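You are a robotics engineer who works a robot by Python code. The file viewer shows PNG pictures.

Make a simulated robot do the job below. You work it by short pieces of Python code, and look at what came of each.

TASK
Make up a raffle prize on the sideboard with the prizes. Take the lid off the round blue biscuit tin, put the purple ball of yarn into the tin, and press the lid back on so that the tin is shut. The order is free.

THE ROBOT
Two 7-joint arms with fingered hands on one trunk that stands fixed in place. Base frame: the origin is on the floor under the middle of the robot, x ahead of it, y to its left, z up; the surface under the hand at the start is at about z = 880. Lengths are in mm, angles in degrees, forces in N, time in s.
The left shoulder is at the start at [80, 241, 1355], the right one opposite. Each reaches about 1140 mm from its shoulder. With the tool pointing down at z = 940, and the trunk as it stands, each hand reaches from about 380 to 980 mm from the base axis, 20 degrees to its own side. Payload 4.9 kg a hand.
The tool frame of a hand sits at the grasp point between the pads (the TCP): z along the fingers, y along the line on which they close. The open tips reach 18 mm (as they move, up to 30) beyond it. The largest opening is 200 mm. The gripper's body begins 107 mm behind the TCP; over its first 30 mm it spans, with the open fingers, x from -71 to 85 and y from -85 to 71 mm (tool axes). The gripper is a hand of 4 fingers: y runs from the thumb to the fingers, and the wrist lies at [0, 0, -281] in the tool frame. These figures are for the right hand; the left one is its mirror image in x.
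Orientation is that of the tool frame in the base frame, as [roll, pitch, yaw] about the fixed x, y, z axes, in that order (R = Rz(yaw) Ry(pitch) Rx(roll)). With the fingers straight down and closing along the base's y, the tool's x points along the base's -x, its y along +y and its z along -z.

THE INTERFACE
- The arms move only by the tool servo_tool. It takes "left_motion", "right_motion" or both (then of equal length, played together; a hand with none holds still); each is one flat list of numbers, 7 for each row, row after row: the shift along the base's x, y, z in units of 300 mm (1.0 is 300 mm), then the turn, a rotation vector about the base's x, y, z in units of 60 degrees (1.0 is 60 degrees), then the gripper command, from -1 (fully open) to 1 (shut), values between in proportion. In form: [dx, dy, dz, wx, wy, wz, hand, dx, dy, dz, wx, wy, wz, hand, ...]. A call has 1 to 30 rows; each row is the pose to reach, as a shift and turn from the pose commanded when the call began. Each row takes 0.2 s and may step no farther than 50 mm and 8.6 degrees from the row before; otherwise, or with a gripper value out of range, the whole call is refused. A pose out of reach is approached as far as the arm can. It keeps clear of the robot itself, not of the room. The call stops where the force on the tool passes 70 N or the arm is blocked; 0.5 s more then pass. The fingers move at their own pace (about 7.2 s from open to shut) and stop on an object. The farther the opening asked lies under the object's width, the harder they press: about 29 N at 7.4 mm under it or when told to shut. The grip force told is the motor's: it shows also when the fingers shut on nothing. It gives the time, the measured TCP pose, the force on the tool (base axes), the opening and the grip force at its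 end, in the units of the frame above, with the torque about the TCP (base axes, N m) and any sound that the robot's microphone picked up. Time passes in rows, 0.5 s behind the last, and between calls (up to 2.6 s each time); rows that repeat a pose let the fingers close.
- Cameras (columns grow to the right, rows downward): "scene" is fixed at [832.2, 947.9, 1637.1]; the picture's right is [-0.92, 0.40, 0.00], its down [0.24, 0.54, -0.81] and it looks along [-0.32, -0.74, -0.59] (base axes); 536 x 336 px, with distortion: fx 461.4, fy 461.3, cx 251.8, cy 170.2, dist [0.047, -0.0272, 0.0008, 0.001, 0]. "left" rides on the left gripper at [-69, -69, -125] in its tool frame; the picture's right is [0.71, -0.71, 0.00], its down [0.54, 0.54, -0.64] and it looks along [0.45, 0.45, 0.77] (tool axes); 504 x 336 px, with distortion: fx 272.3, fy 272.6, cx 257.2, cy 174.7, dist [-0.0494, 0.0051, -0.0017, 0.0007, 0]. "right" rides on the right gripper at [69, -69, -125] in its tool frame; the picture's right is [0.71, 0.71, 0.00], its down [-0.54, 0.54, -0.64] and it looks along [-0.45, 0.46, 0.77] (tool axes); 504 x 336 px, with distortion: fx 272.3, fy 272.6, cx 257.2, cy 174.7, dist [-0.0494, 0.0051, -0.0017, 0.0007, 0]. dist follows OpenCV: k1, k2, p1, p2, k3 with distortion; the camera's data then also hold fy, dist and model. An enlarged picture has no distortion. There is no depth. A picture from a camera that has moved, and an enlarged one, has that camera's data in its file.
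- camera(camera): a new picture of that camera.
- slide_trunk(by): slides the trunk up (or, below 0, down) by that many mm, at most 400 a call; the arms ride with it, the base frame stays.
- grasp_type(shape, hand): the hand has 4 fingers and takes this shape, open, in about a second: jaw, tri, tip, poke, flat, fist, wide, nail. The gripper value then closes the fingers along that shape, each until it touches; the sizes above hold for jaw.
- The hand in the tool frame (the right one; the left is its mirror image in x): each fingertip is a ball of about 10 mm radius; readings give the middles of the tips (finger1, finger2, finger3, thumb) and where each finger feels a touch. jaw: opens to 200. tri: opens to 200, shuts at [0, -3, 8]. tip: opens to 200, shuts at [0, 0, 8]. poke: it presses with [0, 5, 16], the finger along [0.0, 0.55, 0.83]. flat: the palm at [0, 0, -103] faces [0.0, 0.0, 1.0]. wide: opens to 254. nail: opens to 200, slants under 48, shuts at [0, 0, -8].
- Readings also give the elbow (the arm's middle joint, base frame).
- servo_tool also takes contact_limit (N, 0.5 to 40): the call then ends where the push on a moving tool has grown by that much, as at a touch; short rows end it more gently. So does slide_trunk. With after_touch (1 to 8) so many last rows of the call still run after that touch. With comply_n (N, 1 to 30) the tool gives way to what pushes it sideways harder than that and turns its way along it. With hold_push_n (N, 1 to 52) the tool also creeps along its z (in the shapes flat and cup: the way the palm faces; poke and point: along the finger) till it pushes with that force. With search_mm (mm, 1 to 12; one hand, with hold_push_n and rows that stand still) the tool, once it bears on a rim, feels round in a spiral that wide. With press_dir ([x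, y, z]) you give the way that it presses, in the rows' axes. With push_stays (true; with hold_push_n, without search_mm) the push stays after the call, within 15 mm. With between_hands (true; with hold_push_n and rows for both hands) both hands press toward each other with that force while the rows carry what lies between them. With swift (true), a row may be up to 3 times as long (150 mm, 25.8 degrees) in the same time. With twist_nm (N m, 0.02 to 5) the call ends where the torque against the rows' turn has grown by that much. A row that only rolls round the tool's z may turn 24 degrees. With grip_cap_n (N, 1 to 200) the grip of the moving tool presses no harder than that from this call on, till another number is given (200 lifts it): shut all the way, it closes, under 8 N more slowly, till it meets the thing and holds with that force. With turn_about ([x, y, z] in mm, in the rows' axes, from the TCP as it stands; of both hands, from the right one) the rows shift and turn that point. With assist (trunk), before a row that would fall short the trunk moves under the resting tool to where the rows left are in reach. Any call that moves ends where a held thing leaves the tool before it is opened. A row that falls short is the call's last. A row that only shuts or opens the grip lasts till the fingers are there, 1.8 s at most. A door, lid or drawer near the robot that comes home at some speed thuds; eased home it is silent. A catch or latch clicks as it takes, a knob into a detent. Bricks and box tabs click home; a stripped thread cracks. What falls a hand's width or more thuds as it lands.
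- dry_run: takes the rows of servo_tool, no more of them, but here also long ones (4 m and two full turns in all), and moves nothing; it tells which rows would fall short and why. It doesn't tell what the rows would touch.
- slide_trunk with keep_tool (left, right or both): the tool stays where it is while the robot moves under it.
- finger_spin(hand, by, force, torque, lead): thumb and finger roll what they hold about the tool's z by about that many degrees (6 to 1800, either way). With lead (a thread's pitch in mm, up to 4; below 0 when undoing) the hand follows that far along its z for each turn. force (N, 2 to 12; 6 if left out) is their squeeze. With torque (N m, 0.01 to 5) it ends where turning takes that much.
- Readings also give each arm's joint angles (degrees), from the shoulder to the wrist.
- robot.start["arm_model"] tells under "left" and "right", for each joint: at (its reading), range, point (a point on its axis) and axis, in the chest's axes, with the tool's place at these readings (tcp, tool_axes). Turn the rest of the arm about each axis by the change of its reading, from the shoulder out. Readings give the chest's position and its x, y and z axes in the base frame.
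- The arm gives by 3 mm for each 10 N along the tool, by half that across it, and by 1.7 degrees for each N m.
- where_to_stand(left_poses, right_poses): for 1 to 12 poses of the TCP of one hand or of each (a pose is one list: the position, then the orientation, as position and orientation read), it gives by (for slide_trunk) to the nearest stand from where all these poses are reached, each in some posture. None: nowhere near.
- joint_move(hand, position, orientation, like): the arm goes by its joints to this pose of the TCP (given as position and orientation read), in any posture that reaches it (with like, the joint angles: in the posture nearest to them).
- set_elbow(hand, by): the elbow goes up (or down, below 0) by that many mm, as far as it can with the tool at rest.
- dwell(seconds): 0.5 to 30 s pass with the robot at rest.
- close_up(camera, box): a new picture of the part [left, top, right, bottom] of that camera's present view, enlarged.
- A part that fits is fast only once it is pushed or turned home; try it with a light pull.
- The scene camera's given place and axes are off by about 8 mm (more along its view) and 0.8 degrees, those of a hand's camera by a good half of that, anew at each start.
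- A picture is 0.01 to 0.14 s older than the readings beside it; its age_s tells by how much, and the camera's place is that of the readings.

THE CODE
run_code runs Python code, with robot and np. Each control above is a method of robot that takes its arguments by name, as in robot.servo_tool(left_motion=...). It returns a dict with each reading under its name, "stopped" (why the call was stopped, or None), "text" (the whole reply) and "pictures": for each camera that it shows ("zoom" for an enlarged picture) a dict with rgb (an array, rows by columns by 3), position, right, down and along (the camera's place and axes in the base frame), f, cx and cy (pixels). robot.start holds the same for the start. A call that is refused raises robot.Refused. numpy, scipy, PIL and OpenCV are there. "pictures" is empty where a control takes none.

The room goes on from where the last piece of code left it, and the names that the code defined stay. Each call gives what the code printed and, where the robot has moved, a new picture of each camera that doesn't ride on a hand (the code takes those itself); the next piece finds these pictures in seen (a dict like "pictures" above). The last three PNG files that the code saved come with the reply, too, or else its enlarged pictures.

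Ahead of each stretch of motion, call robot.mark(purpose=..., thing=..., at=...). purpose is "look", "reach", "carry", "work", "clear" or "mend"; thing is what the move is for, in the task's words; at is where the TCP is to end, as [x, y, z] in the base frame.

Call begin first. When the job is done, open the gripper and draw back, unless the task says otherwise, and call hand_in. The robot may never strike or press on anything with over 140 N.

Request:
begin()

```text
The code runs in /workdir/runs/start0.
t: 0.0
left_position: [404.6, 631.9, 1199.8]
left_orientation: [-180.0, 0.0, -180.0]
left_ft_force: [0.2, -0.9, 0.1]
left_wrist_torque: [-0.02, -0.01, 0.01]
left_width: 199.8
left_grasp_force: 0.0
left_shape: jaw
left_fingertips: [[-110.0, 0.9, 7.9], [0.1, 109.9, 8.8], [110.7, -0.9, 8.5], [0.2, -110.2, 7.6]]
left_joint angles: [-5.8, 100.7, 80.0, 117.2, -103.8, -94.0, -22.8]
left_elbow: [519.8, 238.3, 1445.2]
right_position: [765.8, -221.7, 1269.7]
right_orientation: [-179.9, -0.2, -180.0]
right_ft_force: [-0.1, 0.2, 0.1]
right_wrist_torque: [0.03, 0.0, -0.03]
right_width: 200.0
right_grasp_force: 0.1
right_shape: jaw
right_fingertips: [[108.9, -0.3, 7.9], [0.8, 108.9, 8.7], [-109.8, -0.3, 8.1], [0.1, -110.3, 8.0]]
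right_joint angles: [34.5, 90.8, -64.3, 81.3, 86.5, -115.4, -43.8]
right_elbow: [467.9, -464.3, 1381.1]
trunk travel left (down, up): [-373.0, 467.0]
chest position: [6.7, 0.7, 1354.0]
chest axes: [[1.0, 0.0, -0.0052], [0.0, 1.0, -0.0002], [0.0052, 0.0002, 1.0]]
at 0 s; pictures: scene
```

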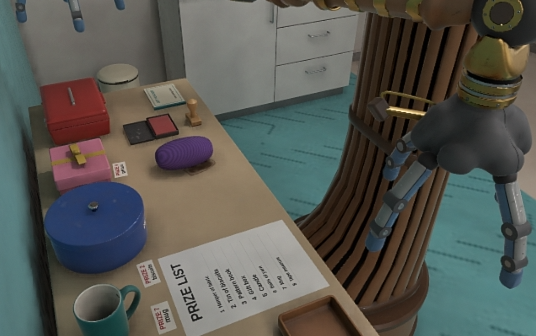

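```python
from PIL import Image
import cv2, json
print(robot.start.keys())
print(robot.start['arm_model'])
P={}
for c in ['scene','left','right']:
    r=robot.camera(camera=c)
    p=r['pictures'][c]
    P[c]=p
    print(c,{k:v for k,v in p.items() if k!='rgb'})
    Image.fromarray(p['rgb']).resize((p['rgb'].shape[1]*2,p['rgb'].shape[0]*2),Image.LANCZOS).save(f'{c}0.png')
```

```text
dict_keys(['stopped', 'text', 't', 'left_position', 'left_orientation', 'left_ft_force', 'left_wrist_torque', 'left_width', 'left_grasp_force', 'left_shape', 'left_fingertips', 'left_joint angles', 'left_elbow', 'right_position', 'right_orientation', 'right_ft_force', 'right_wrist_torque', 'right_width', 'right_grasp_force', 'right_shape', 'right_fingertips', 'right_joint angles', 'right_elbow', 'trunk travel left (down, up)', 'chest position', 'chest axes', 'pictures', 'arm_model'])
{'left': {'at': [-5.82, 100.66, 79.99, 117.2, -103.85, -93.95, -22.77], 'range': [[-107.0, 107.0], [-66.0, 124.0], [-147.0, 147.0], [2.0, 147.0], [-164.0, 164.0], [-115.0, 115.0], [-172.0, 172.0]], 'point': [[72.4, 240.7, 110.9], [73.0, 240.7, 0.6], [204.0, 227.3, 26.1], [512.5, 236.8, 92.6], [498.7, 373.2, 111.5], [390.1, 631.4, 129.9], [390.8, 631.5, 59.9]], 'axis': [[-0.0052, -0.0002, 1.0], [-0.1014, -0.9948, -0.0007], [-0.9767, 0.0997, -0.19], [-0.2039, -0.1545, 0.9667], [0.3868, -0.9199, -0.0655], [0.922, 0.3871, 0.0087], [-0.0094, -0.0002, 1.0]], 'slides': [False, False, False, False, False, False, False], 'tcp': [392.7, 631.5, -150.8], 'tool_axes': [[-1.0, 0.0, -0.0094], [0.0, 1.0, 0.0002], [0.0094, 0.0002, -1.0]]}, 'right': {'at': [34.46, 90.78, -64.3, 81.26, 86.47, -115.4, -43.85], 'range': [[-107.0, 107.0], [-66.0, 124.0], [-147.0, 147.0], [2.0, 147.0], [-164.0, 164.0], [-115.0, 115.0], [-172.0, 172.0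]], 'point': [[72.4, -241.2, 110.8], [73.0, -241.2, 0.5], [183.6, -317.1, 2.9], [462.4, -463.3, 26.5], [575.2, -405.1, 81.8], [749.8, -222.2, 203.7], [750.5, -222.3, 133.7]], 'axis': [[0.0052, 0.0002, -1.0], [-0.5659, -0.8245, -0.0031], [0.8243, -0.5658, 0.0178], [-0.2602, -0.3508, 0.8996], [0.6222, 0.6515, 0.434], [0.7209, -0.693, 0.0067], [0.0087, -0.0006, -1.0]], 'slides': [False, False, False, False, False, False, False], 'tcp': [752.3, -222.4, -77.0], 'tool_axes': [[-1.0, 0.0003, -0.0087], [0.0003, 1.0, -0.0006], [0.0087, -0.0006, -1.0]]}}
scene {'position': array([ 832.2,  947.9, 1637.1]), 'right': array([-0.916 ,  0.4012,  0.    ]), 'down': array([ 0.236 ,  0.5388, -0.8087]), 'along': array([-0.3245, -0.7407, -0.5882]), 'f': 461.4, 'cx': 251.8, 'cy': 170.2, 'fy': 461.3, 'dist': array([ 0.047 , -0.0272,  0.0008,  0.001 ,  0.    ]), 'model': 'radial', 'age_s': 0.028}
left {'position': array([ 473.4,  563.4, 1324.2]), 'right': array([-0.7082, -0.706 ,  0.001 ]), 'down': array([-0.5404,  0.543 ,  0.6427]), 'along': array([-0.4543,  0.4546, -0.7661]), 'f': 272.3, 'cx': 257.2, 'cy': 174.7, 'fy': 272.6, 'dist': array([-0.0494,  0.0051, -0.0017,  0.0007,  0.    ]), 'model': 'radial', 'age_s': 0.035}
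right {'position': array([ 696. , -291.7, 1394.4]), 'right': array([-0.7067,  0.7075,  0.001 ]), 'down': array([0.5433, 0.5417, 0.6413]), 'along': array([ 0.4532,  0.4537, -0.7673]), 'f': 272.3, 'cx': 257.2, 'cy': 174.7, 'fy': 272.6, 'dist': array([-0.0494,  0.0051, -0.0017,  0.0007,  0.    ]), 'model': 'radial', 'age_s': 0.037}
at 0 s; pictures: scene0.png, left0.png, right0.png
```

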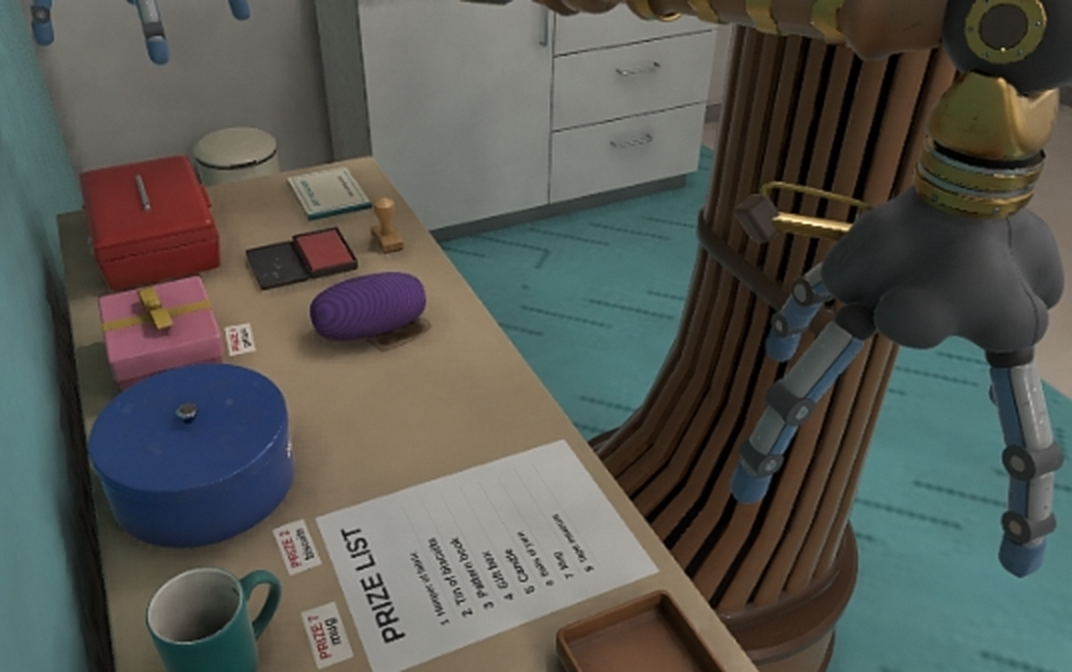

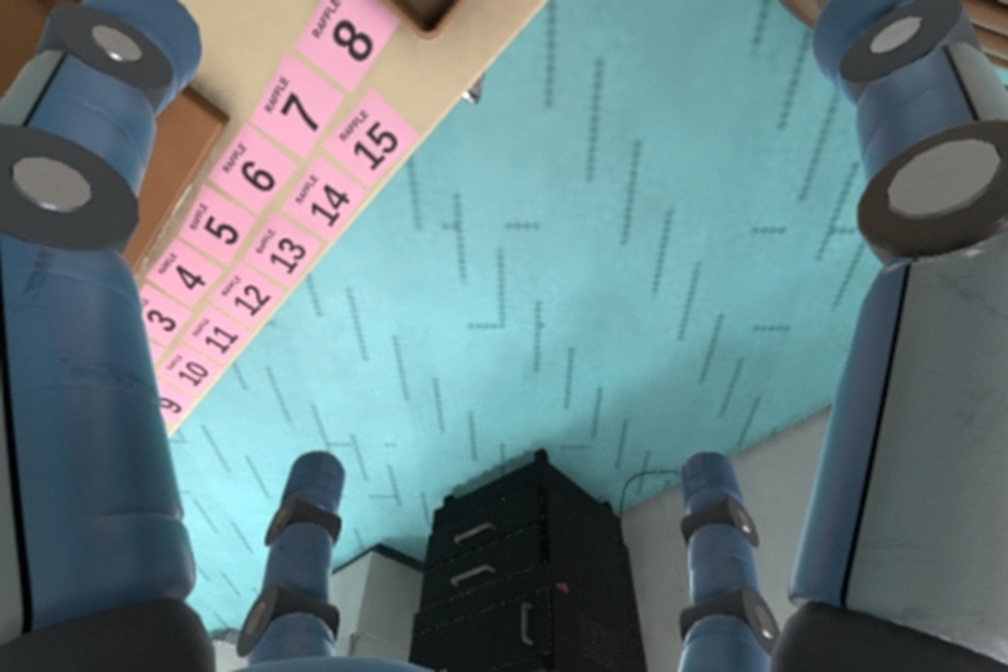

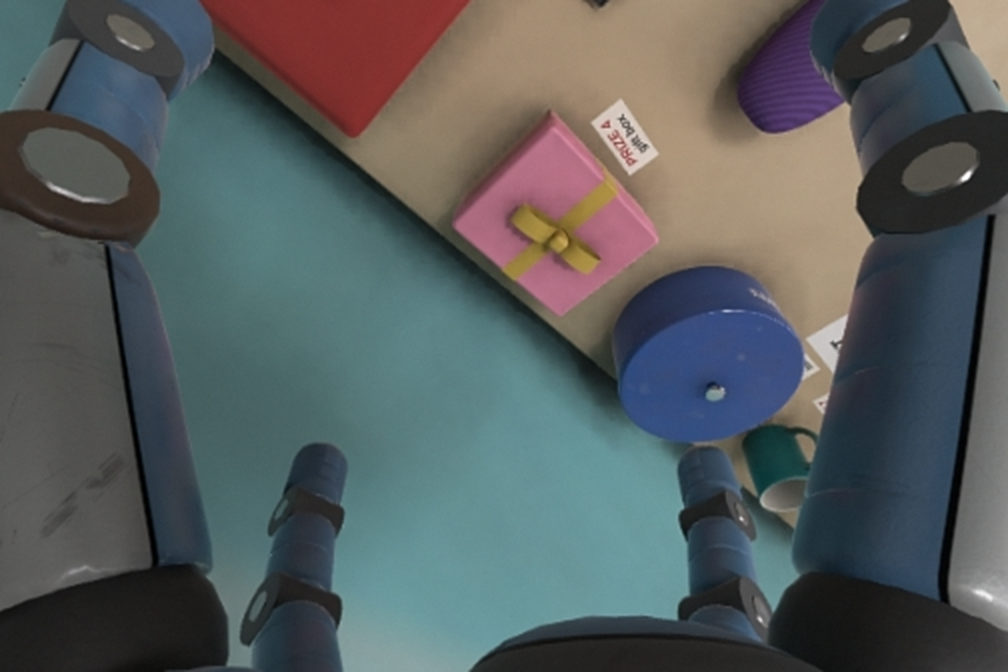

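```python
Z={}
def cu(cam,box,name):
    r=robot.close_up(camera=cam,box=box)
    p=r['pictures']['zoom']
    Z[name]=p
    Image.fromarray(p['rgb']).save(name+'.png')
    print(name,p['rgb'].shape,{k:v for k,v in p.items() if k!='rgb'})
    return p
cu('scene',[30,170,170,285],'s_tin');
cu('right',[295,120,415,230],'r_tin');
cu('scene',[140,120,230,190],'s_yarn');
```

```text
s_tin (332, 536, 3) {'position': array([ 832.2,  947.9, 1637.1]), 'right': array([-0.916 ,  0.4012,  0.    ]), 'down': array([ 0.236 ,  0.5388, -0.8087]), 'along': array([-0.3245, -0.7407, -0.5882]), 'f': 1336.7, 'cx': 704.8, 'cy': 0.6, 'age_s': 0.028}
r_tin (332, 504, 3) {'position': array([ 696. , -291.7, 1394.4]), 'right': array([-0.7067,  0.7075,  0.001 ]), 'down': array([0.5433, 0.5417, 0.6413]), 'along': array([ 0.4532,  0.4537, -0.7673]), 'f': 807.3, 'cx': -42.4, 'cy': 164.2, 'age_s': 0.037}
s_yarn (332, 536, 3) {'position': array([ 832.2,  947.9, 1637.1]), 'right': array([-0.916 ,  0.4012,  0.    ]), 'down': array([ 0.236 ,  0.5388, -0.8087]), 'along': array([-0.3245, -0.7407, -0.5882]), 'f': 2186.2, 'cx': 584.0, 'cy': 237.8, 'age_s': 0.028}
at 0 s; pictures: s_tin.png, r_tin.png, s_yarn.png
```

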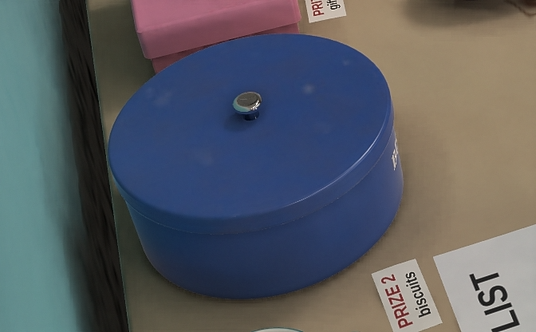

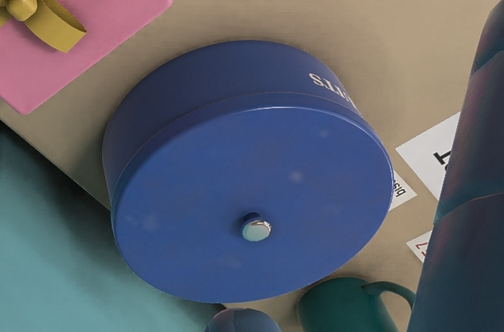

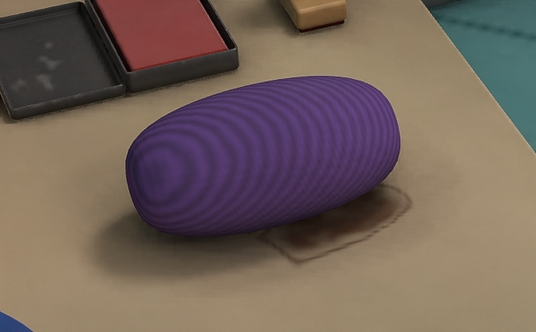

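```python
def ray(p,u,v):
    if 'dist' in p and p.get('dist') is not None:
        K=np.array([[p['f'],0,p['cx']],[0,p.get('fy',p['f']),p['cy']],[0,0,1]])
        x,y=cv2.undistortPoints(np.array([[[u,v]]],float),K,np.array(p['dist']))[0,0]
    else:
        x=(u-p['cx'])/p['f']; y=(v-p['cy'])/p['f']
    d=p['along']+x*p['right']+y*p['down']
    return np.array(p['position'],float),d/np.linalg.norm(d)
def onz(p,u,v,z):
    o,d=ray(p,u,v); return o+d*(z-o[2])/d[2]
def tri(*obs):
    A=np.zeros((3,3));b=np.zeros(3);rs=[]
    for p,u,v in obs:
        o,d=ray(p,u,v);M=np.eye(3)-np.outer(d,d);A+=M;b+=M@o;rs.append((o,M))
    X=np.linalg.solve(A,b)
    return X,[round(float(np.linalg.norm(M@(X-o))),1) for o,M in rs]
def proj(p,X):
    X=np.atleast_2d(X)-p['position']
    z=X@p['along'];x=X@p['right']/z;y=X@p['down']/z
    if 'dist' in p:
        k1,k2,p1,p2,k3=p['dist'];r2=x*x+y*y;g=1+k1*r2+k2*r2*r2+k3*r2**3
        x,y=x*g+2*p1*x*y+p2*(r2+2*x*x),y*g+p1*(r2+2*y*y)+2*p2*x*y
    return np.stack([p['cx']+p['f']*x,p['cy']+p.get('fy',p['f'])*y],1)
np.set_printoptions(precision=1,suppress=True)
print('knob',tri((Z['s_tin'],248,100),(Z['r_tin'],257,231)))
print('label corners')
print(tri((P['scene'],318/2,517/2),(Z['r_tin'],396,149)))
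print(tri((Z['s_tin'],433,257),(Z['r_tin'],396,149)))
print(tri((Z['s_tin'],442,322),(Z['r_tin'],416,195)))
cu('scene',[78,194,108,218],'s_knob');
cu('right',[342,183,372,207],'r_knob');
cu('right',[280,0,440,100],'r_yarn');
```

```text
knob (array([ 832.3,  128.1, 1000.9]), [6.0, 6.0])
label corners
(array([735.3, 234.2, 899.4]), [1.7, 1.7])
(array([736.8, 234.3, 899.1]), [3.1, 3.1])
(array([747. , 295.4, 896.8]), [2.3, 2.3])
s_knob (332, 536, 3) {'position': array([ 832.2,  947.9, 1637.1]), 'right': array([-0.9,  0.4,  0. ]), 'down': array([ 0.2,  0.5, -0.8]), 'along': array([-0.3, -0.7, -0.6]), 'f': 6375.1, 'cx': 2451.9, 'cy': -326.1, 'age_s': 0.028}
r_knob (332, 504, 3) {'position': array([ 696. , -291.7, 1394.4]), 'right': array([-0.7,  0.7,  0. ]), 'down': array([0.5, 0.5, 0.6]), 'along': array([ 0.5,  0.5, -0.8]), 'f': 3714.1, 'cx': -1118.9, 'cy': -114.3, 'age_s': 0.037}
r_yarn (332, 504, 3) {'position': array([ 696. , -291.7, 1394.4]), 'right': array([-0.7,  0.7,  0. ]), 'down': array([0.5, 0.5, 0.6]), 'along': array([ 0.5,  0.5, -0.8]), 'f': 821.6, 'cx': -68.9, 'cy': 551.7, 'age_s': 0.037}
at 0 s; pictures: s_knob.png, r_knob.png, r_yarn.png
```

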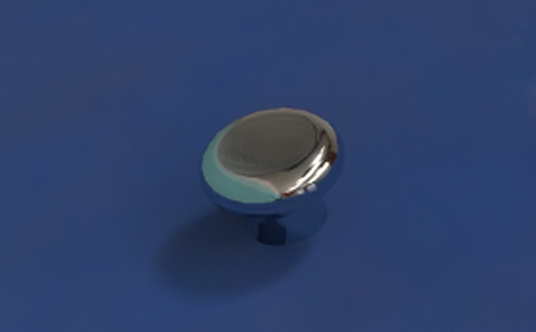

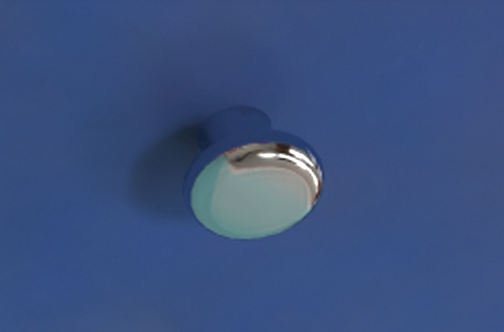

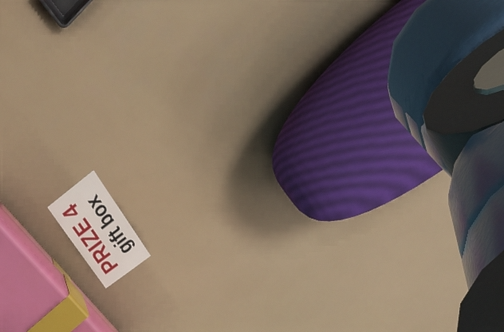

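```python
def cu2(cam,box,name,s=2):
    r=robot.close_up(camera=cam,box=box)
    p=r['pictures']['zoom']
    Z[name]=p
    im=Image.fromarray(p['rgb']);im.resize((im.width*s,im.height*s),Image.BICUBIC).save(name+'.png')
    return p
cu2('scene',[30,105,190,205],'sA');
cu2('right',[200,40,380,160],'rA');
cu2('scene',[60,236,220,336],'sB');
```

```text
at 0 s; pictures: sA.png, rA.png, sB.png
```

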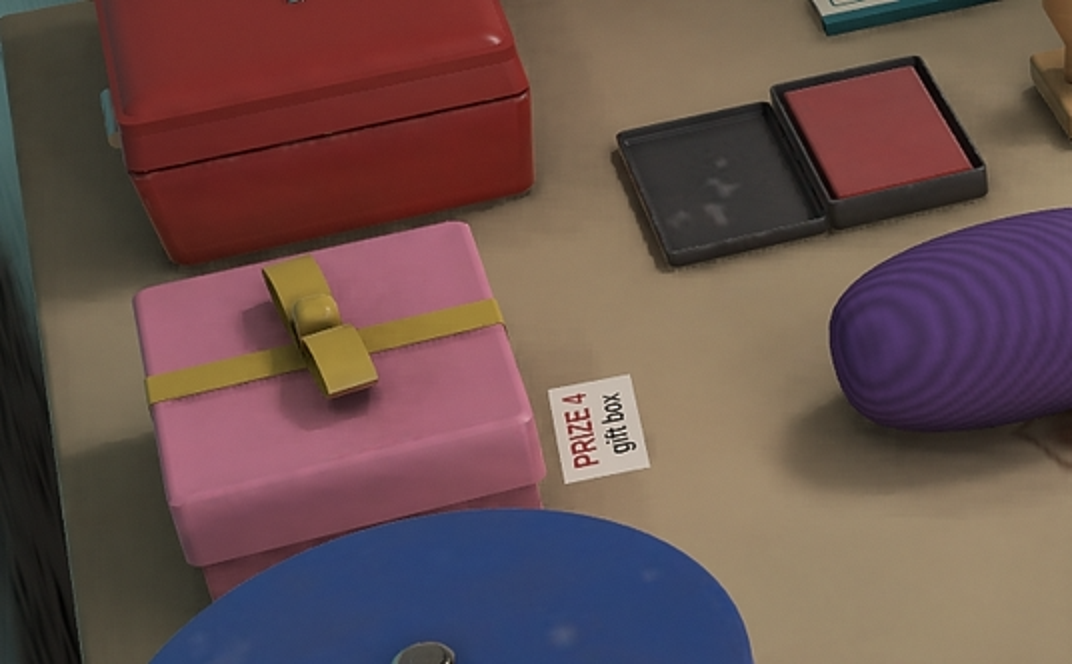

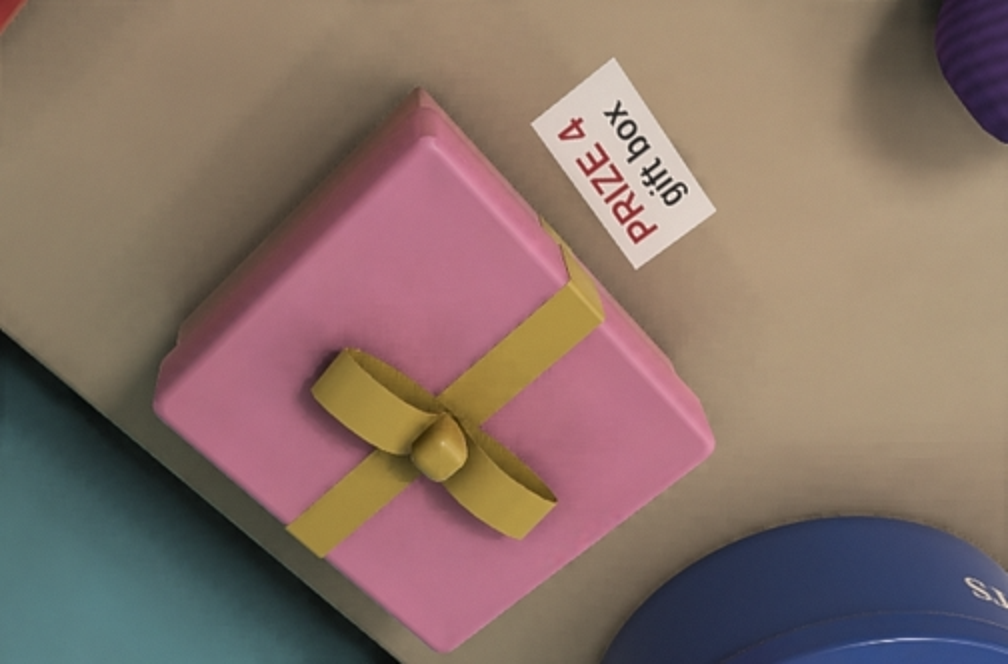

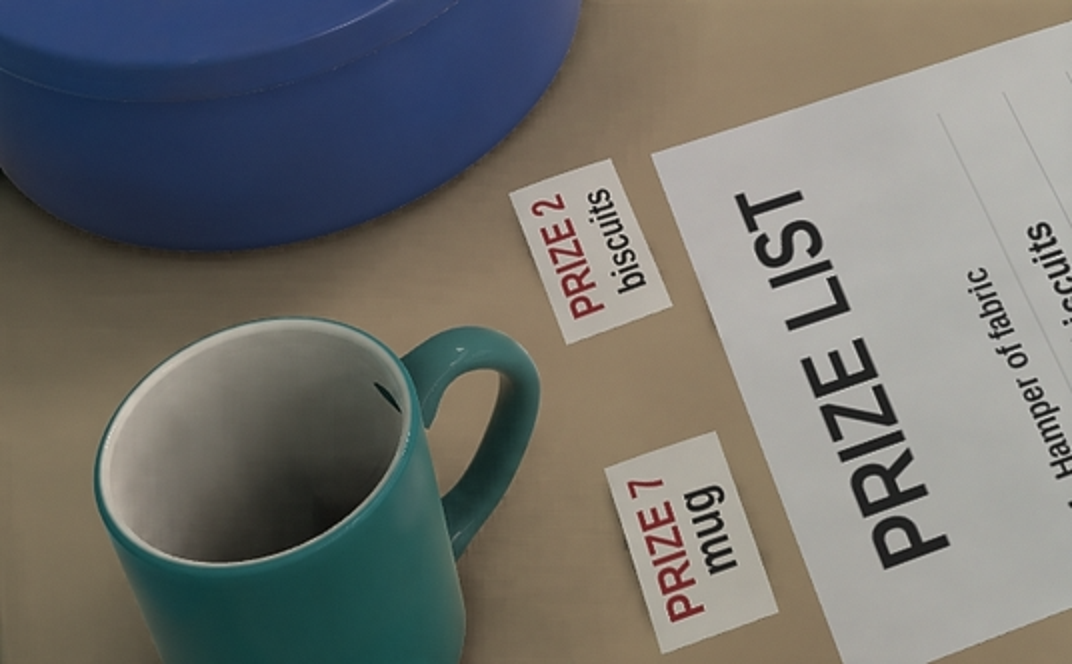

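```python
from scipy.optimize import least_squares
from scipy.spatial.transform import Rotation as Ro
def corr(p,e):
    q=dict(p);B=np.stack([p['right'],p['down'],p['along']],1)
    B2=B@Ro.from_rotvec(np.radians(e[3:6])).as_matrix()
    q['position']=p['position']+B@e[:3];q['right'],q['down'],q['along']=B2.T
    return q
h=lambda u,v:((u-0.5)/2,(v-0.5)/2)
# (on table?, [(cam,pic,u,v)...])
L=[(1,[('s',Z['sA'],*h(548,389)),('r',Z['rA'],*h(531,124))]),
(1,[('s',Z['sA'],*h(630,375)),('r',Z['rA'],*h(614,58))]),
(1,[('s',Z['sA'],*h(650,467)),('r',Z['rA'],*h(716,211))]),
(1,[('s',Z['sA'],*h(565,484)),('r',Z['rA'],*h(636,269))]),
(0,[('s',Z['sA'],*h(146,378)),('r',Z['rA'],*h(286,528))]),
(0,[('s',Z['sA'],*h(150,403)),('r',Z['rA'],*h(321,558))]),
(1,[('s',Z['sB'],*h(651,154)),('r',Z['r_tin'],395.5,149)]),
(1,[('s',Z['sB'],*h(672,306)),('r',Z['r_tin'],416.5,195)]),
(1,[('s',Z['sB'],*h(605,468)),('r',Z['r_tin'],406,243)]),
(0,[('s',Z['s_knob'],270,150),('r',Z['r_knob'],258,199)]),
]
def BA(L,zs=5,z0=880):
    X0=[tri(*[o[1:] for o in obs])[0] for _,obs in L]
    def res(x):
        E={'s':x[0:6],'r':x[6:12],'l':x[12:18]};zt=x[18];X=x[19:].reshape(-1,3)
        r=list(E['s']/[5,5,9,.5,.5,.5])+list(E['r']/[3,3,5,.3,.3,.3])+list(E['l']/[3,3,5,.3,.3,.3])+[(zt-z0)/zs]
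        for (t,obs),Xi in zip(L,X):
            if t:r.append((Xi[2]-zt-0.3)/0.2)
            for c,p,u,v in obs:
                r+=list((proj(corr(p,E[c]),Xi)[0]-[u,v])/p['f']/(0.0006 if c=='s' else 0.0012))
        return np.array(r)
    s=least_squares(res,np.r_[np.zeros(18),z0,np.ravel(X0)])
    x=s.x;C=np.linalg.inv(s.jac.T@s.jac)
    print('cost',s.cost,'zt',x[18],np.sqrt(C[18,18]));print(np.round(x[:18].reshape(3,6),2))
    return {'s':x[0:6],'r':x[6:12],'l':x[12:18]},x[18],x[19:].reshape(-1,3),np.sqrt(np.diag(C))[19:].reshape(-1,3)
for zs in (50,4):
    E,zt,X,sd=BA(L,zs);print(X,sd[-1])
S=corr(P['scene'],E['s']);Rr=corr(P['right'],E['r'])
print('back edge',onz(Rr,110,25,zt),onz(Rr,305,187,zt),onz(S,29,107,zt),onz(S,55,330,zt))
print('front edge',onz(S,186,78,zt),onz(S,378,335,zt), onz(P['left'],274,0,zt),onz(P['left'],85,216,zt))
```

```text
cost 5.4229302334675715 zt 883.6006023560946 5.93496517202775
[[ 0.1  5.   7.6 -1.   0.6 -0.1]
 [-0.2  1.  -4.7 -0.1  0.  -0.2]
 [-0.  -0.   0.   0.   0.  -0. ]]
[[ 757.2 -131.3  883.9]
 [ 724.5 -128.2  883.9]
 [ 730.2  -63.   883.9]
 [ 762.8  -65.8  883.9]
 [ 899.9 -105.8  947.9]
 [ 899.9  -88.2  948.1]
 [ 733.3  252.5  883.9]
 [ 743.5  314.4  883.9]
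 [ 776.7  364.2  883.9]
 [ 830.8  147.5  986.2]] [3.8 3.5 5. ]
cost 5.548634010846775 zt 881.1235497650549 3.326447661666012
[[ 0.4  5.6  6.2 -1.1  0.7 -0.1]
 [-0.4  0.5 -3.9 -0.   0.  -0.2]
 [-0.  -0.   0.  -0.  -0.  -0. ]]
[[ 757.5 -131.4  881.4]
 [ 724.8 -128.3  881.4]
 [ 730.4  -63.   881.4]
 [ 763.1  -65.8  881.4]
 [ 900.6 -105.9  945.7]
 [ 900.6  -88.3  945.9]
 [ 733.6  252.9  881.5]
 [ 743.8  314.9  881.4]
 [ 777.   364.8  881.4]
 [ 831.2  147.8  984.2]] [3.6 3.5 2.9]
back edge [ 943.3 -405.9  881.1] [941.7 128.  881.1] [ 942.3 -548.   881.1] [947.6 344.  881.1]
front edge [ 414.  -556.2  881.1] [413.7 591.  881.1] [418.7 584.5 881.1] [ 420.1 1225.4  881.1]
at 0 s; pictures: none, as the robot has not moved
```

```python
st=corr(Z['s_tin'],E['s']);rt=corr(Z['r_tin'],E['r'])
top_s=[(108,140),(120,108),(150,78),(200,48),(250,35),(300,34),(350,46),(380,70),(390,100),(380,133),(345,174),(300,200),(240,215),(180,213),(130,192),(112,168)]
top_r=[(255,108),(310,110),(350,123),(385,155),(394,190),(380,232),(340,268),(290,293),(230,303),(170,295),(130,268),(115,225),(130,180),(170,139),(215,116)]
bot_s=[(150,262),(190,289),(245,298),(300,290),(350,265),(385,232),(402,195)]
bot_r=[(104,150),(112,118),(140,82),(185,53),(245,40),(290,46),(330,70)]
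def res(x):
    cx,cy,R,z,Rb=x
    r=[np.hypot(*(onz(st,u,v,z)[:2]-[cx,cy]))-R for u,v in top_s]+[np.hypot(*(onz(rt,u,v,z)[:2]-[cx,cy]))-R for u,v in top_r]
    r+=[np.hypot(*(onz(st,u,v,zt+1)[:2]-[cx,cy]))-Rb for u,v in bot_s]+[np.hypot(*(onz(rt,u,v,zt+1)[:2]-[cx,cy]))-Rb for u,v in bot_r]
    return r
s=least_squares(res,[831,148,100,965,98]);print(s.x,np.std(s.fun))
sk=corr(Z['s_knob'],E['s']);rk=corr(Z['r_knob'],E['r'])
print('stem base',tri((sk,287,216),(rk,237,132)))
K=X[-1]
print('head d',np.linalg.norm(onz(rk,185,207,980)-onz(rk,323,165,980)),'stem',np.linalg.norm(onz(rk,203,140,966)-onz(rk,271,122,966)))
# yarn
sy=corr(Z['s_yarn'],E['s']);ry=corr(Z['r_yarn'],E['r'])
def mask(p):
    a=p['rgb'].astype(int);m=((a[...,2]>a[...,1]*1.25+2)&(a[...,0]>a[...,1]*1.12+1)).astype(np.uint8)
    m=cv2.morphologyEx(m,cv2.MORPH_OPEN,np.ones((3,3)));m=cv2.morphologyEx(m,cv2.MORPH_CLOSE,np.ones((7,7)))
    c=max(cv2.findContours(m,cv2.RETR_EXTERNAL,cv2.CHAIN_APPROX_NONE)[0],key=len)[:,0,:]
    return c
cs=mask(sy)[::8];cr=mask(ry);cr=np.array([q for q in cr if (q[0]<380 or (q[1]>185 and q[0]<425)) and q[1]>15])[::8]
def ypts(x):
    cx,cy,yaw,a,b,n=x[:6]
    t=np.linspace(-np.pi/2,np.pi/2,41);ph=np.linspace(0,2*np.pi,48,endpoint=False)
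    s=a*np.sign(t)*np.abs(np.sin(t))**(2/n);r=b*np.abs(np.cos(t))**(2/n)
    ax=np.array([np.cos(np.radians(yaw)),np.sin(np.radians(yaw)),0]);e=np.array([-ax[1],ax[0],0])
    return (np.array([cx,cy,zt+b])+s[:,None,None]*ax+r[:,None,None]*(np.cos(ph)[None,:,None]*e+np.sin(ph)[None,:,None]*np.array([0,0,1]))).reshape(-1,3)
def yres(x,views):
    r=[];Q=ypts(x)
    for p,c in views:
        hull=cv2.convexHull(proj(p,Q).astype(np.float32));sc=np.linalg.norm(Q[0]-p['position'])/p['f']
        r+=[cv2.pointPolygonTest(hull,(float(u),float(v)),True)*sc for u,v in c]
    return np.array(r)
s=least_squares(yres,[590,-50,10,70,33,2.6],args=([(sy,cs),(ry,cr)],),diff_step=1e-3);print(s.x,np.std(s.fun));YARN=s.x
print('mug',onz(corr(Z['sB'],E['s']),128,222,975), onz(Rr,393,248,975))
print('inkpad',onz(S,178,134,zt),onz(S,131,145,zt),'stamp',onz(S,194,123,zt))
print('gift',onz(Rr,329,119,945),onz(Rr,281,157,945))
```

```text
[830.8 147.6  99.2 967.5  97.2] 1.0228753538823419
stem base (array([830.8, 147.3, 970.1]), [0.3, 0.3])
head d 21.565283819700667 stem 10.728802920591054
[576.6 -52.4  -1.6  76.9  38.3   3. ] 1.5669754427783043
mug [863.2 395.  975. ] [867.6 391.9 975. ]
inkpad [ 550.5 -205.3  881.1] [ 691.3 -202.   881.1] stamp [ 486.7 -246.6  881.1]
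gift [772.6 -27.1 945. ] [894.  -24.8 945. ]
at 0 s; pictures: none, as the robot has not moved
```

```python
R0=Ro.from_euler('xyz',[180,0,180],degrees=True)
def Rz(a): return Ro.from_euler('z',a,degrees=True)
def rpy(R): return [float(a) for a in R.as_euler('xyz',degrees=True)]
last=robot.start
def pose(hd,r=None):
    r=r or last
    return np.array(r[hd+'_position'],float),Ro.from_euler('xyz',r[hd+'_orientation'],degrees=True)
CMD={hd:pose(hd) for hd in('left','right')}
def g(w): return float(np.clip(1-w/100,-1,1))
def ease(n):
    t=np.arange(1,n+1)/n; return (1-np.cos(np.pi*t))/2
def bez(pts,s):
    pts=np.array(pts,float);t=np.linspace(0,1,400);Q=np.repeat(pts[None],400,0)
    while Q.shape[1]>1: Q=Q[:,:-1]*(1-t[:,None,None])+Q[:,1:]*t[:,None,None]
    Q=Q[:,0];d=np.r_[0,np.cumsum(np.linalg.norm(np.diff(Q,axis=0),axis=1))]
    if d[-1]<1e-6: return np.repeat(pts[:1],len(s),0)
    return np.stack([np.interp(s*d[-1],d,Q[:,i]) for i in range(3)],1)
def rows(hd,ctrl,R1,grip,n):
    p0,Ra=CMD[hd];s=ease(n);Q=bez([p0]+list(ctrl),s)
    w=np.degrees((R1*Ra.inv()).as_rotvec()) if R1 is not None else np.zeros(3)
    G=np.broadcast_to(grip,(n,))
    return np.c_[(Q-p0)/300,s[:,None]*w/60,G]
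def fl(M): return [float(v) for v in np.ravel(M)]
def show(r,hd):
    print('t',r['t'],'stopped',r['stopped'])
    for l in r['text'].split('\n'):
        o='right' if hd=='left' else 'left'
        if not l.startswith(o+'_') and not l.startswith('chest axes') and not l.startswith('t:'): print('  ',l)
def go(hd,M,**kw):
    global last
    r=robot.servo_tool(**{hd+'_motion':fl(M)},**kw);last=r
    p0,Ra=CMD[hd]
    if r['stopped'] or 'hold_push_n' in kw: CMD[hd]=pose(hd)
    else: CMD[hd]=(p0+M[-1,:3]*300,Ro.from_rotvec(np.radians(M[-1,3:6]*60))*Ra)
    show(r,hd);return r
RL=Rz(-45)*R0
M1=rows('left',[[640,370,1200],[831,148,1150],[831,148,1025]],RL,g(48),27)
print(robot.dry_run(left_motion=fl(M1))['text'])
for yaw in (45,-45,135):
    print(yaw,robot.where_to_stand(right_poses=[[831,148,928]+rpy(Rz(yaw)*R0),[831,148,1040]+rpy(Rz(yaw)*R0),[577,-52,925]+rpy(Rz(yaw)*R0)])['text'])
```

```text
every row is in reach
left fingertips at the last pose, as now bent (base frame): [[908.0, 70.0, 1018.0], [908.0, 226.0, 1018.0], [753.0, 226.0, 1018.0], [753.0, 70.0, 1018.0]]
45 by: None
-45 by: None
135 by: None
at 0 s; pictures: scene
```

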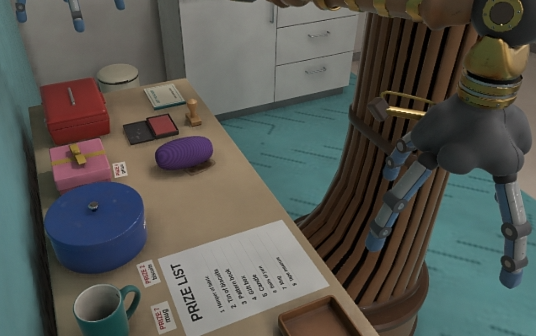

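```python
AM=robot.start['arm_model']
def fk(hd,q,r=None):
    r=r or last;m=AM[hd];C=np.array(r['chest axes']).T;c=np.array(r['chest position'])
    R=np.eye(3);t=np.zeros(3);J=[]
    for a,p,ax,qi in zip(m['at'],m['point'],m['axis'],q):
        p=np.array(p);J.append(c+C@(R@p+t))
        Ri=Ro.from_rotvec(np.array(ax)/np.linalg.norm(ax)*np.radians(qi-a)).as_matrix()
        t=t+R@(p-Ri@p);R=R@Ri
    return c+C@(R@np.array(m['tcp'])+t),Ro.from_matrix(C@R@np.array(m['tool_axes']).T),np.array(J)
print(fk('left',last['left_joint angles'])[0],fk('right',last['right_joint angles'])[0])
def lean(a,az): # fingers lean toward azimuth az
    return Ro.from_rotvec(np.radians(a)*np.array([np.sin(np.radians(az)),-np.cos(np.radians(az)),0]))
for a in (0,3,5,8,12,16):
  for z in (928,985,1060):
    print(a,z,robot.where_to_stand(right_poses=[[831,148,z]+rpy(lean(a,27)*Rz(45)*R0)])['text'])
print('left',robot.where_to_stand(left_poses=[[831,148,928]+rpy(RL),[831,148,1060]+rpy(RL),[577,-52,925]+rpy(RL),[620,400,1060]+rpy(RL)])['text'])
```

```text
[ 398.9  632.1 1201.2] [ 758.4 -222.  1273.4]
0 928 by: None
0 985 by: None
0 1060 by: None
3 928 by: None
3 985 by: None
3 1060 by: None
5 928 by: None
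5 985 by: None
5 1060 by: None
8 928 by: -100.0
8 985 by: 0.0
8 1060 by: 0.0
12 928 by: -100.0
12 985 by: 0.0
12 1060 by: 0.0
16 928 by: -100.0
16 985 by: 0.0
16 1060 by: 0.0
left by: 0.0
at 0 s; pictures: scene
```

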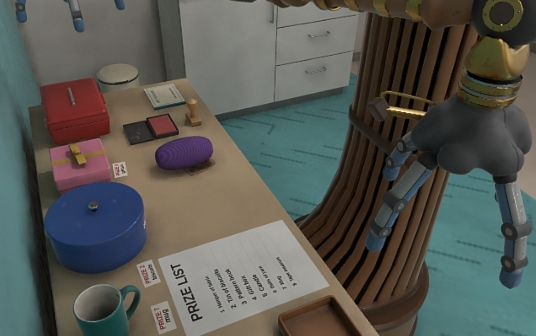

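```python
q=np.array(last['right_joint angles'])
for q4 in (2,10,20,30,40,50):
    q[3]=q4;J=fk('right',q)[2];print(q4,np.linalg.norm(J[5]-J[1]))
def absrows(hd,lst):
    p0,Ra=CMD[hd]
    return np.array([np.r_[(np.array(p)-p0)/300,np.degrees((R*Ra.inv()).as_rotvec())/60,-1] for p,R in lst])
for y0,dy in ((45,-45),(45,-60),(135,-45),(-45,90),(45,90)):
  for a in (5,8,12):
    az=90+dy if dy<0 else dy-90
    Re=lean(a,az)*Rz(y0+dy)*R0
    M=absrows('right',[([577,-52,1050],Rz(y0)*R0),([577,-52,925],Rz(y0)*R0),([600,-30,1050],Rz(y0)*R0),([831,148,1040],Re),([831,148,928],Re)])
    print(y0,dy,a,robot.dry_run(right_motion=fl(M))['text'].split('\nright fingertips')[0])
```

```text
2 861.2617983991385
10 863.8971547504448
20 861.2823616043257
30 852.122999866034
40 836.4890906274723
50 814.5002137358456
45 -45 5 every row is in reach
45 -45 8 every row is in reach
45 -45 12 every row is in reach
45 -60 5 every row is in reach
45 -60 8 every row is in reach
45 -60 12 every row is in reach
135 -45 5 every row is in reach
135 -45 8 every row is in reach
135 -45 12 every row is in reach
-45 90 5 every row is in reach
-45 90 8 every row is in reach
-45 90 12 every row is in reach
45 90 5 right hand would fall short: row 5 (row 5: joint 7 at its end (1 is at the shoulder); short by 39.0 mm and 0.0 degrees; another posture of the arm reaches the last pose; with assist the robot looks for a place from which the rows are in reach)
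45 90 8 every row is in reach
45 90 12 every row is in reach
at 0 s; pictures: scene
```

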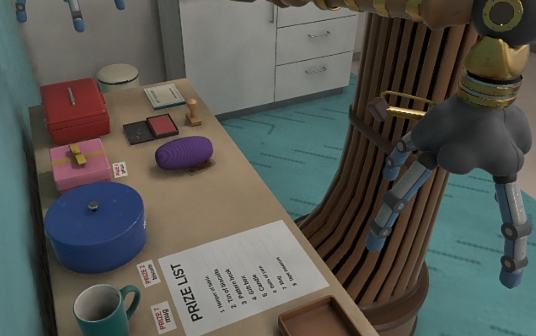

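```python
robot.mark(purpose='reach',thing='lid of the round blue biscuit tin',at=[831,148,990])
r=go('left',M1)
def cam(c,name,s=2):
    p=robot.camera(camera=c)['pictures'][c];Z[name]=p
    im=Image.fromarray(p['rgb']);im.resize((im.width*s,im.height*s),Image.BICUBIC).save(name+'.png');return p
cam('left','l1');cu2('scene',[30,140,170,285],'s1');cu2('right',[295,130,415,250],'r1');
```

```text
t 6.4 stopped None
   left_position: [831.8, 148.6, 1025.1]
   left_orientation: [179.8, -0.2, 134.9]
   left_ft_force: [-1.2, 0.0, -0.6]
   left_wrist_torque: [0.02, -0.02, 0.01]
   left_width: 49.4
   left_grasp_force: 0.0
   left_shape: jaw
   left_fingertips: [[-33.3, 0.0, 8.3], [0.8, 32.7, 8.4], [32.8, 0.1, 8.4], [0.4, -33.4, 7.6]]
   left_joint angles: [-40.9, 86.1, 90.3, 70.4, -86.4, -88.1, 15.3]
   left_elbow: [444.9, -19.5, 1323.0]
   left joints allow a turn about the tool's z of: [190.0, -150.0]
   trunk travel left (down, up): [-373.0, 467.0]
   chest position: [8.1, -1.8, 1355.3]
at 6 s; pictures: scene, l1.png, s1.png, r1.png
```

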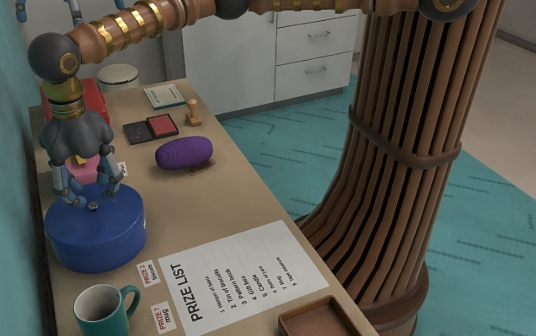

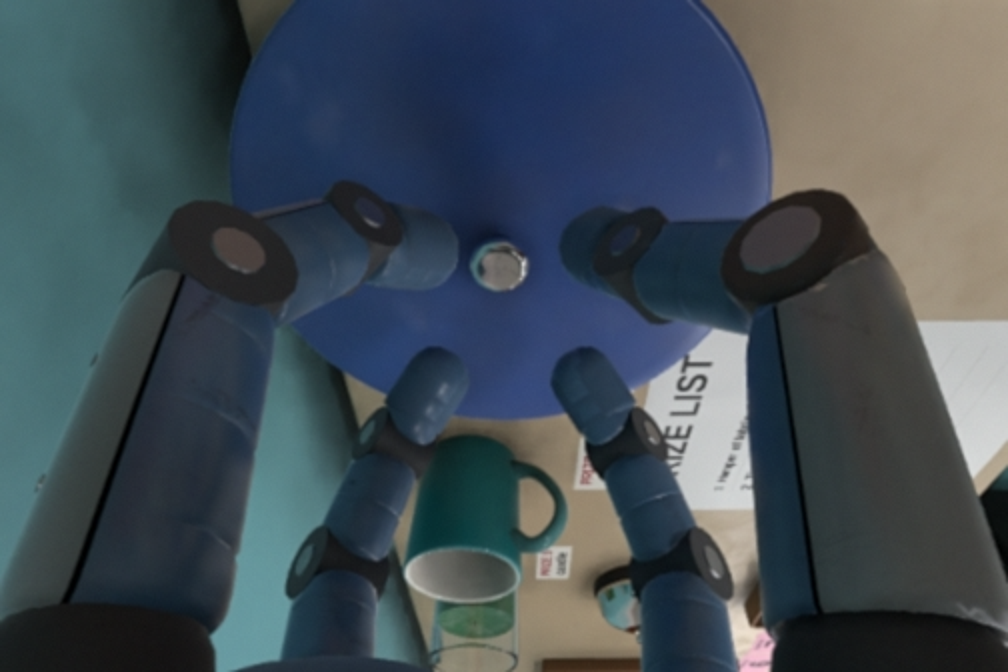

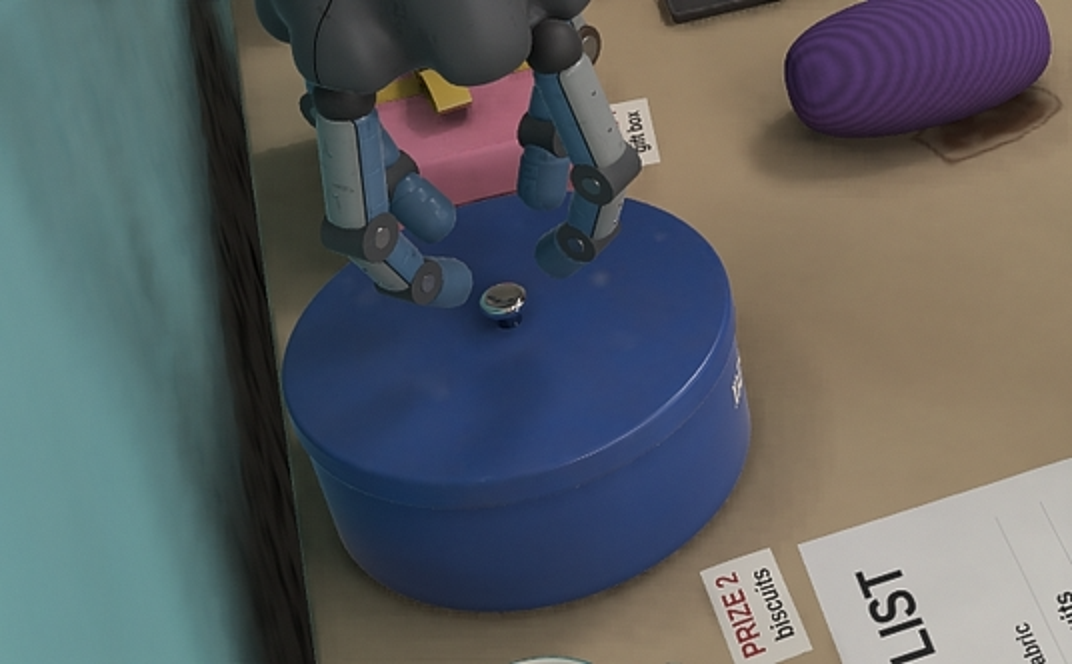

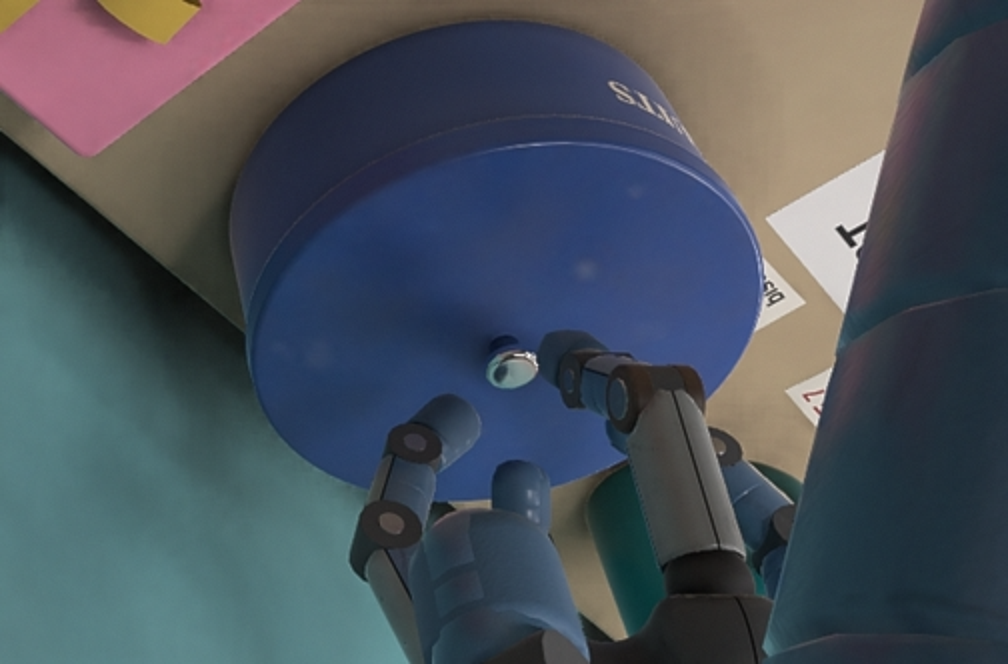

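```python
from PIL import ImageDraw
def tips(hd,r=None):
    r=r or last;p,R=pose(hd,r);return p+R.apply(np.array(r[hd+'_fingertips']))
pl,Rl=pose('left');T=pl+Rl.apply(np.array([[-33.2,0,8.2],[0,33.2,8.2],[33.2,0,8.2],[0,-33.2,8.2]]));print(T)
cu2('left',[180,90,330,210],'l1z');cu2('scene',[65,165,120,218],'s1z');cu2('right',[335,180,385,232],'r1z')
def over(name,e,balls=(),pts=(),s=2):
    p=corr(Z[name],e);im=Image.fromarray(p['rgb']);im=im.resize((im.width*s,im.height*s),Image.BICUBIC);d=ImageDraw.Draw(im)
    for X,rad in balls:
        v=X-p['position'];v/=np.linalg.norm(v);a=np.cross(v,[0,0,1.]);a/=np.linalg.norm(a);b=np.cross(v,a)
        t=np.linspace(0,2*np.pi,40)[:,None]
        for u,w in proj(p,X+rad*(np.cos(t)*a+np.sin(t)*b))*s+(s-1)/2: d.ellipse([u-.7,w-.7,u+.7,w+.7],fill='yellow')
    if len(pts):
        for u,w in proj(p,np.array(pts))*s+(s-1)/2: d.ellipse([u-1,w-1,u+1,w+1],fill='red')
    im.save(name+'.png')
def circ(c,R,n=60):
    t=np.linspace(0,2*np.pi,n,endpoint=False);return np.c_[c[0]+R*np.cos(t),c[1]+R*np.sin(t),np.full(n,c[2])]
for n,c in(('l1z','l'),('s1z','s'),('r1z','r')): over(n,E[c],[(t,10) for t in T],circ([831,147.6,981.5],10.7,24))
```

```text
[[ 855.2  125.1 1016.8]
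 [ 855.3  172.1 1017. ]
 [ 808.4  172.2 1017. ]
 [ 808.3  125.2 1016.8]]
at 6 s; pictures: l1z.png, s1z.png, r1z.png
```

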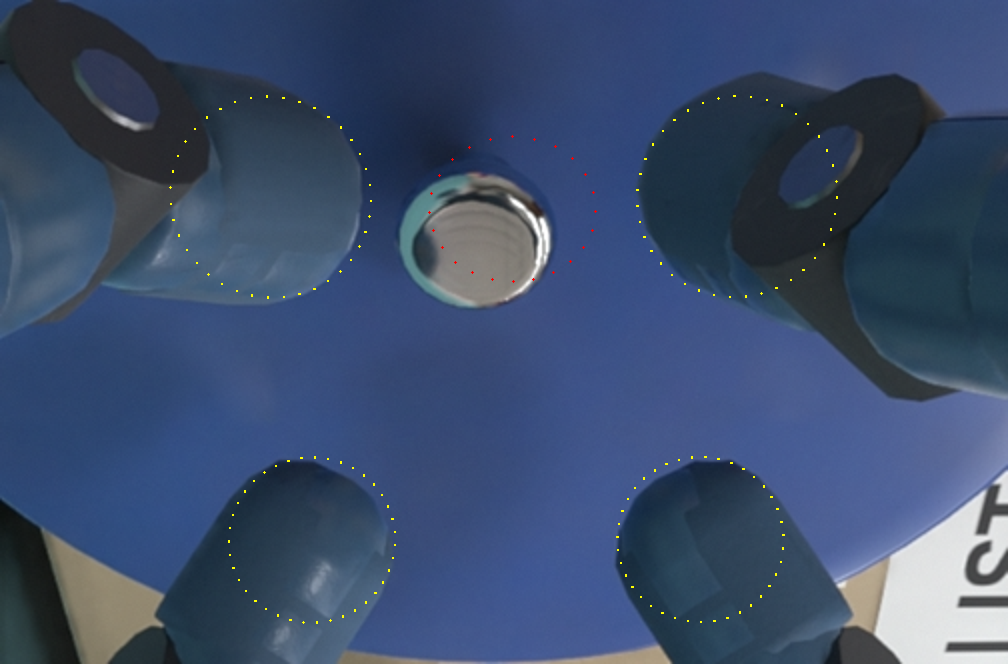

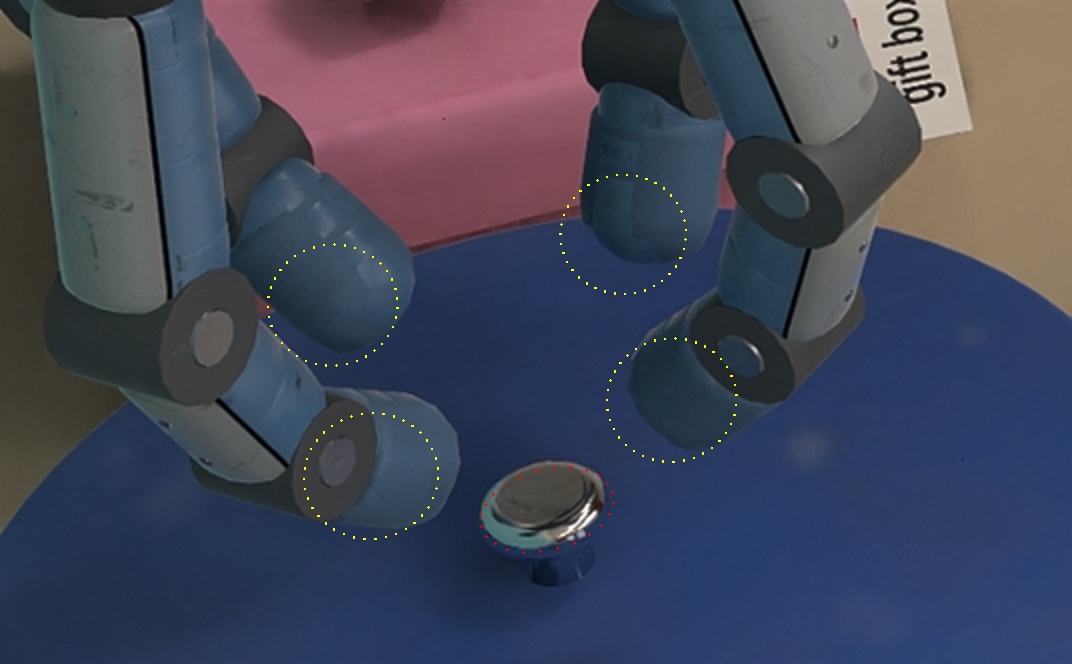

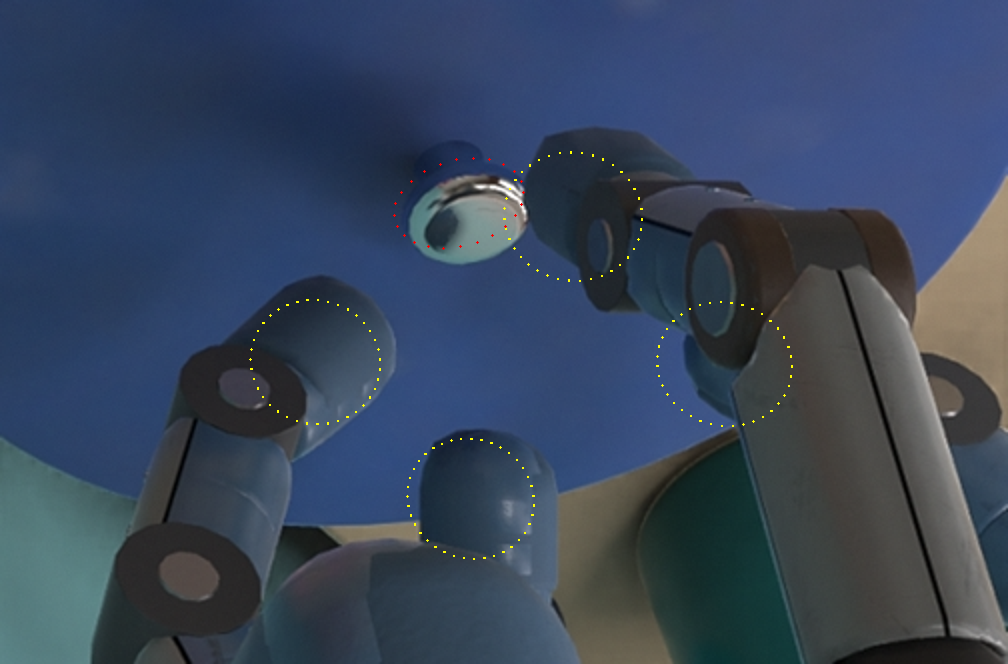

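```python
a=(corr(Z['l1z'],E['l']),*h(481,235));b=(corr(Z['s1z'],E['s']),*h(524,528));c=(corr(Z['r1z'],E['r']),*h(446,231))
print(tri(a,b,c),tri(a,b),tri(b,c))
print('stem base',tri((b[0],*h(559-21,559+20)),(c[0],*h(448-19,166+19))))
lid=[(293,2),(250,70),(231,160),(245,240),(300,338),(345,374),(510,418),(660,362),(700,325),(771,170),(752,75),(703,2)]
def rs(x): return [np.hypot(*(onz(Z['l1'],*h(u,v),x[2])[:2]-x[:2]))-99.2 for u,v in lid]
s=least_squares(rs,[835,151,965]);print(s.x,np.std(s.fun))
print(tri((Z['l1'],*h(575,489)),(corr(Z['sB'],E['s']),*h(661,653))))
```

```text
(array([835.4, 151. , 981.8]), [0.3, 0.2, 0.5]) (array([835.2, 151. , 981.6]), [0.1, 0.1]) (array([835.6, 151.2, 981.9]), [0.3, 0.3])
stem base (array([835.5, 151.4, 970.6]), [0.3, 0.3])
[837.1 150.1 964.1] 1.7530879736423604
(array([779.4, 429.7, 879.9]), [1.4, 1.4])
at 6 s; pictures: none, as the robot has not moved
```

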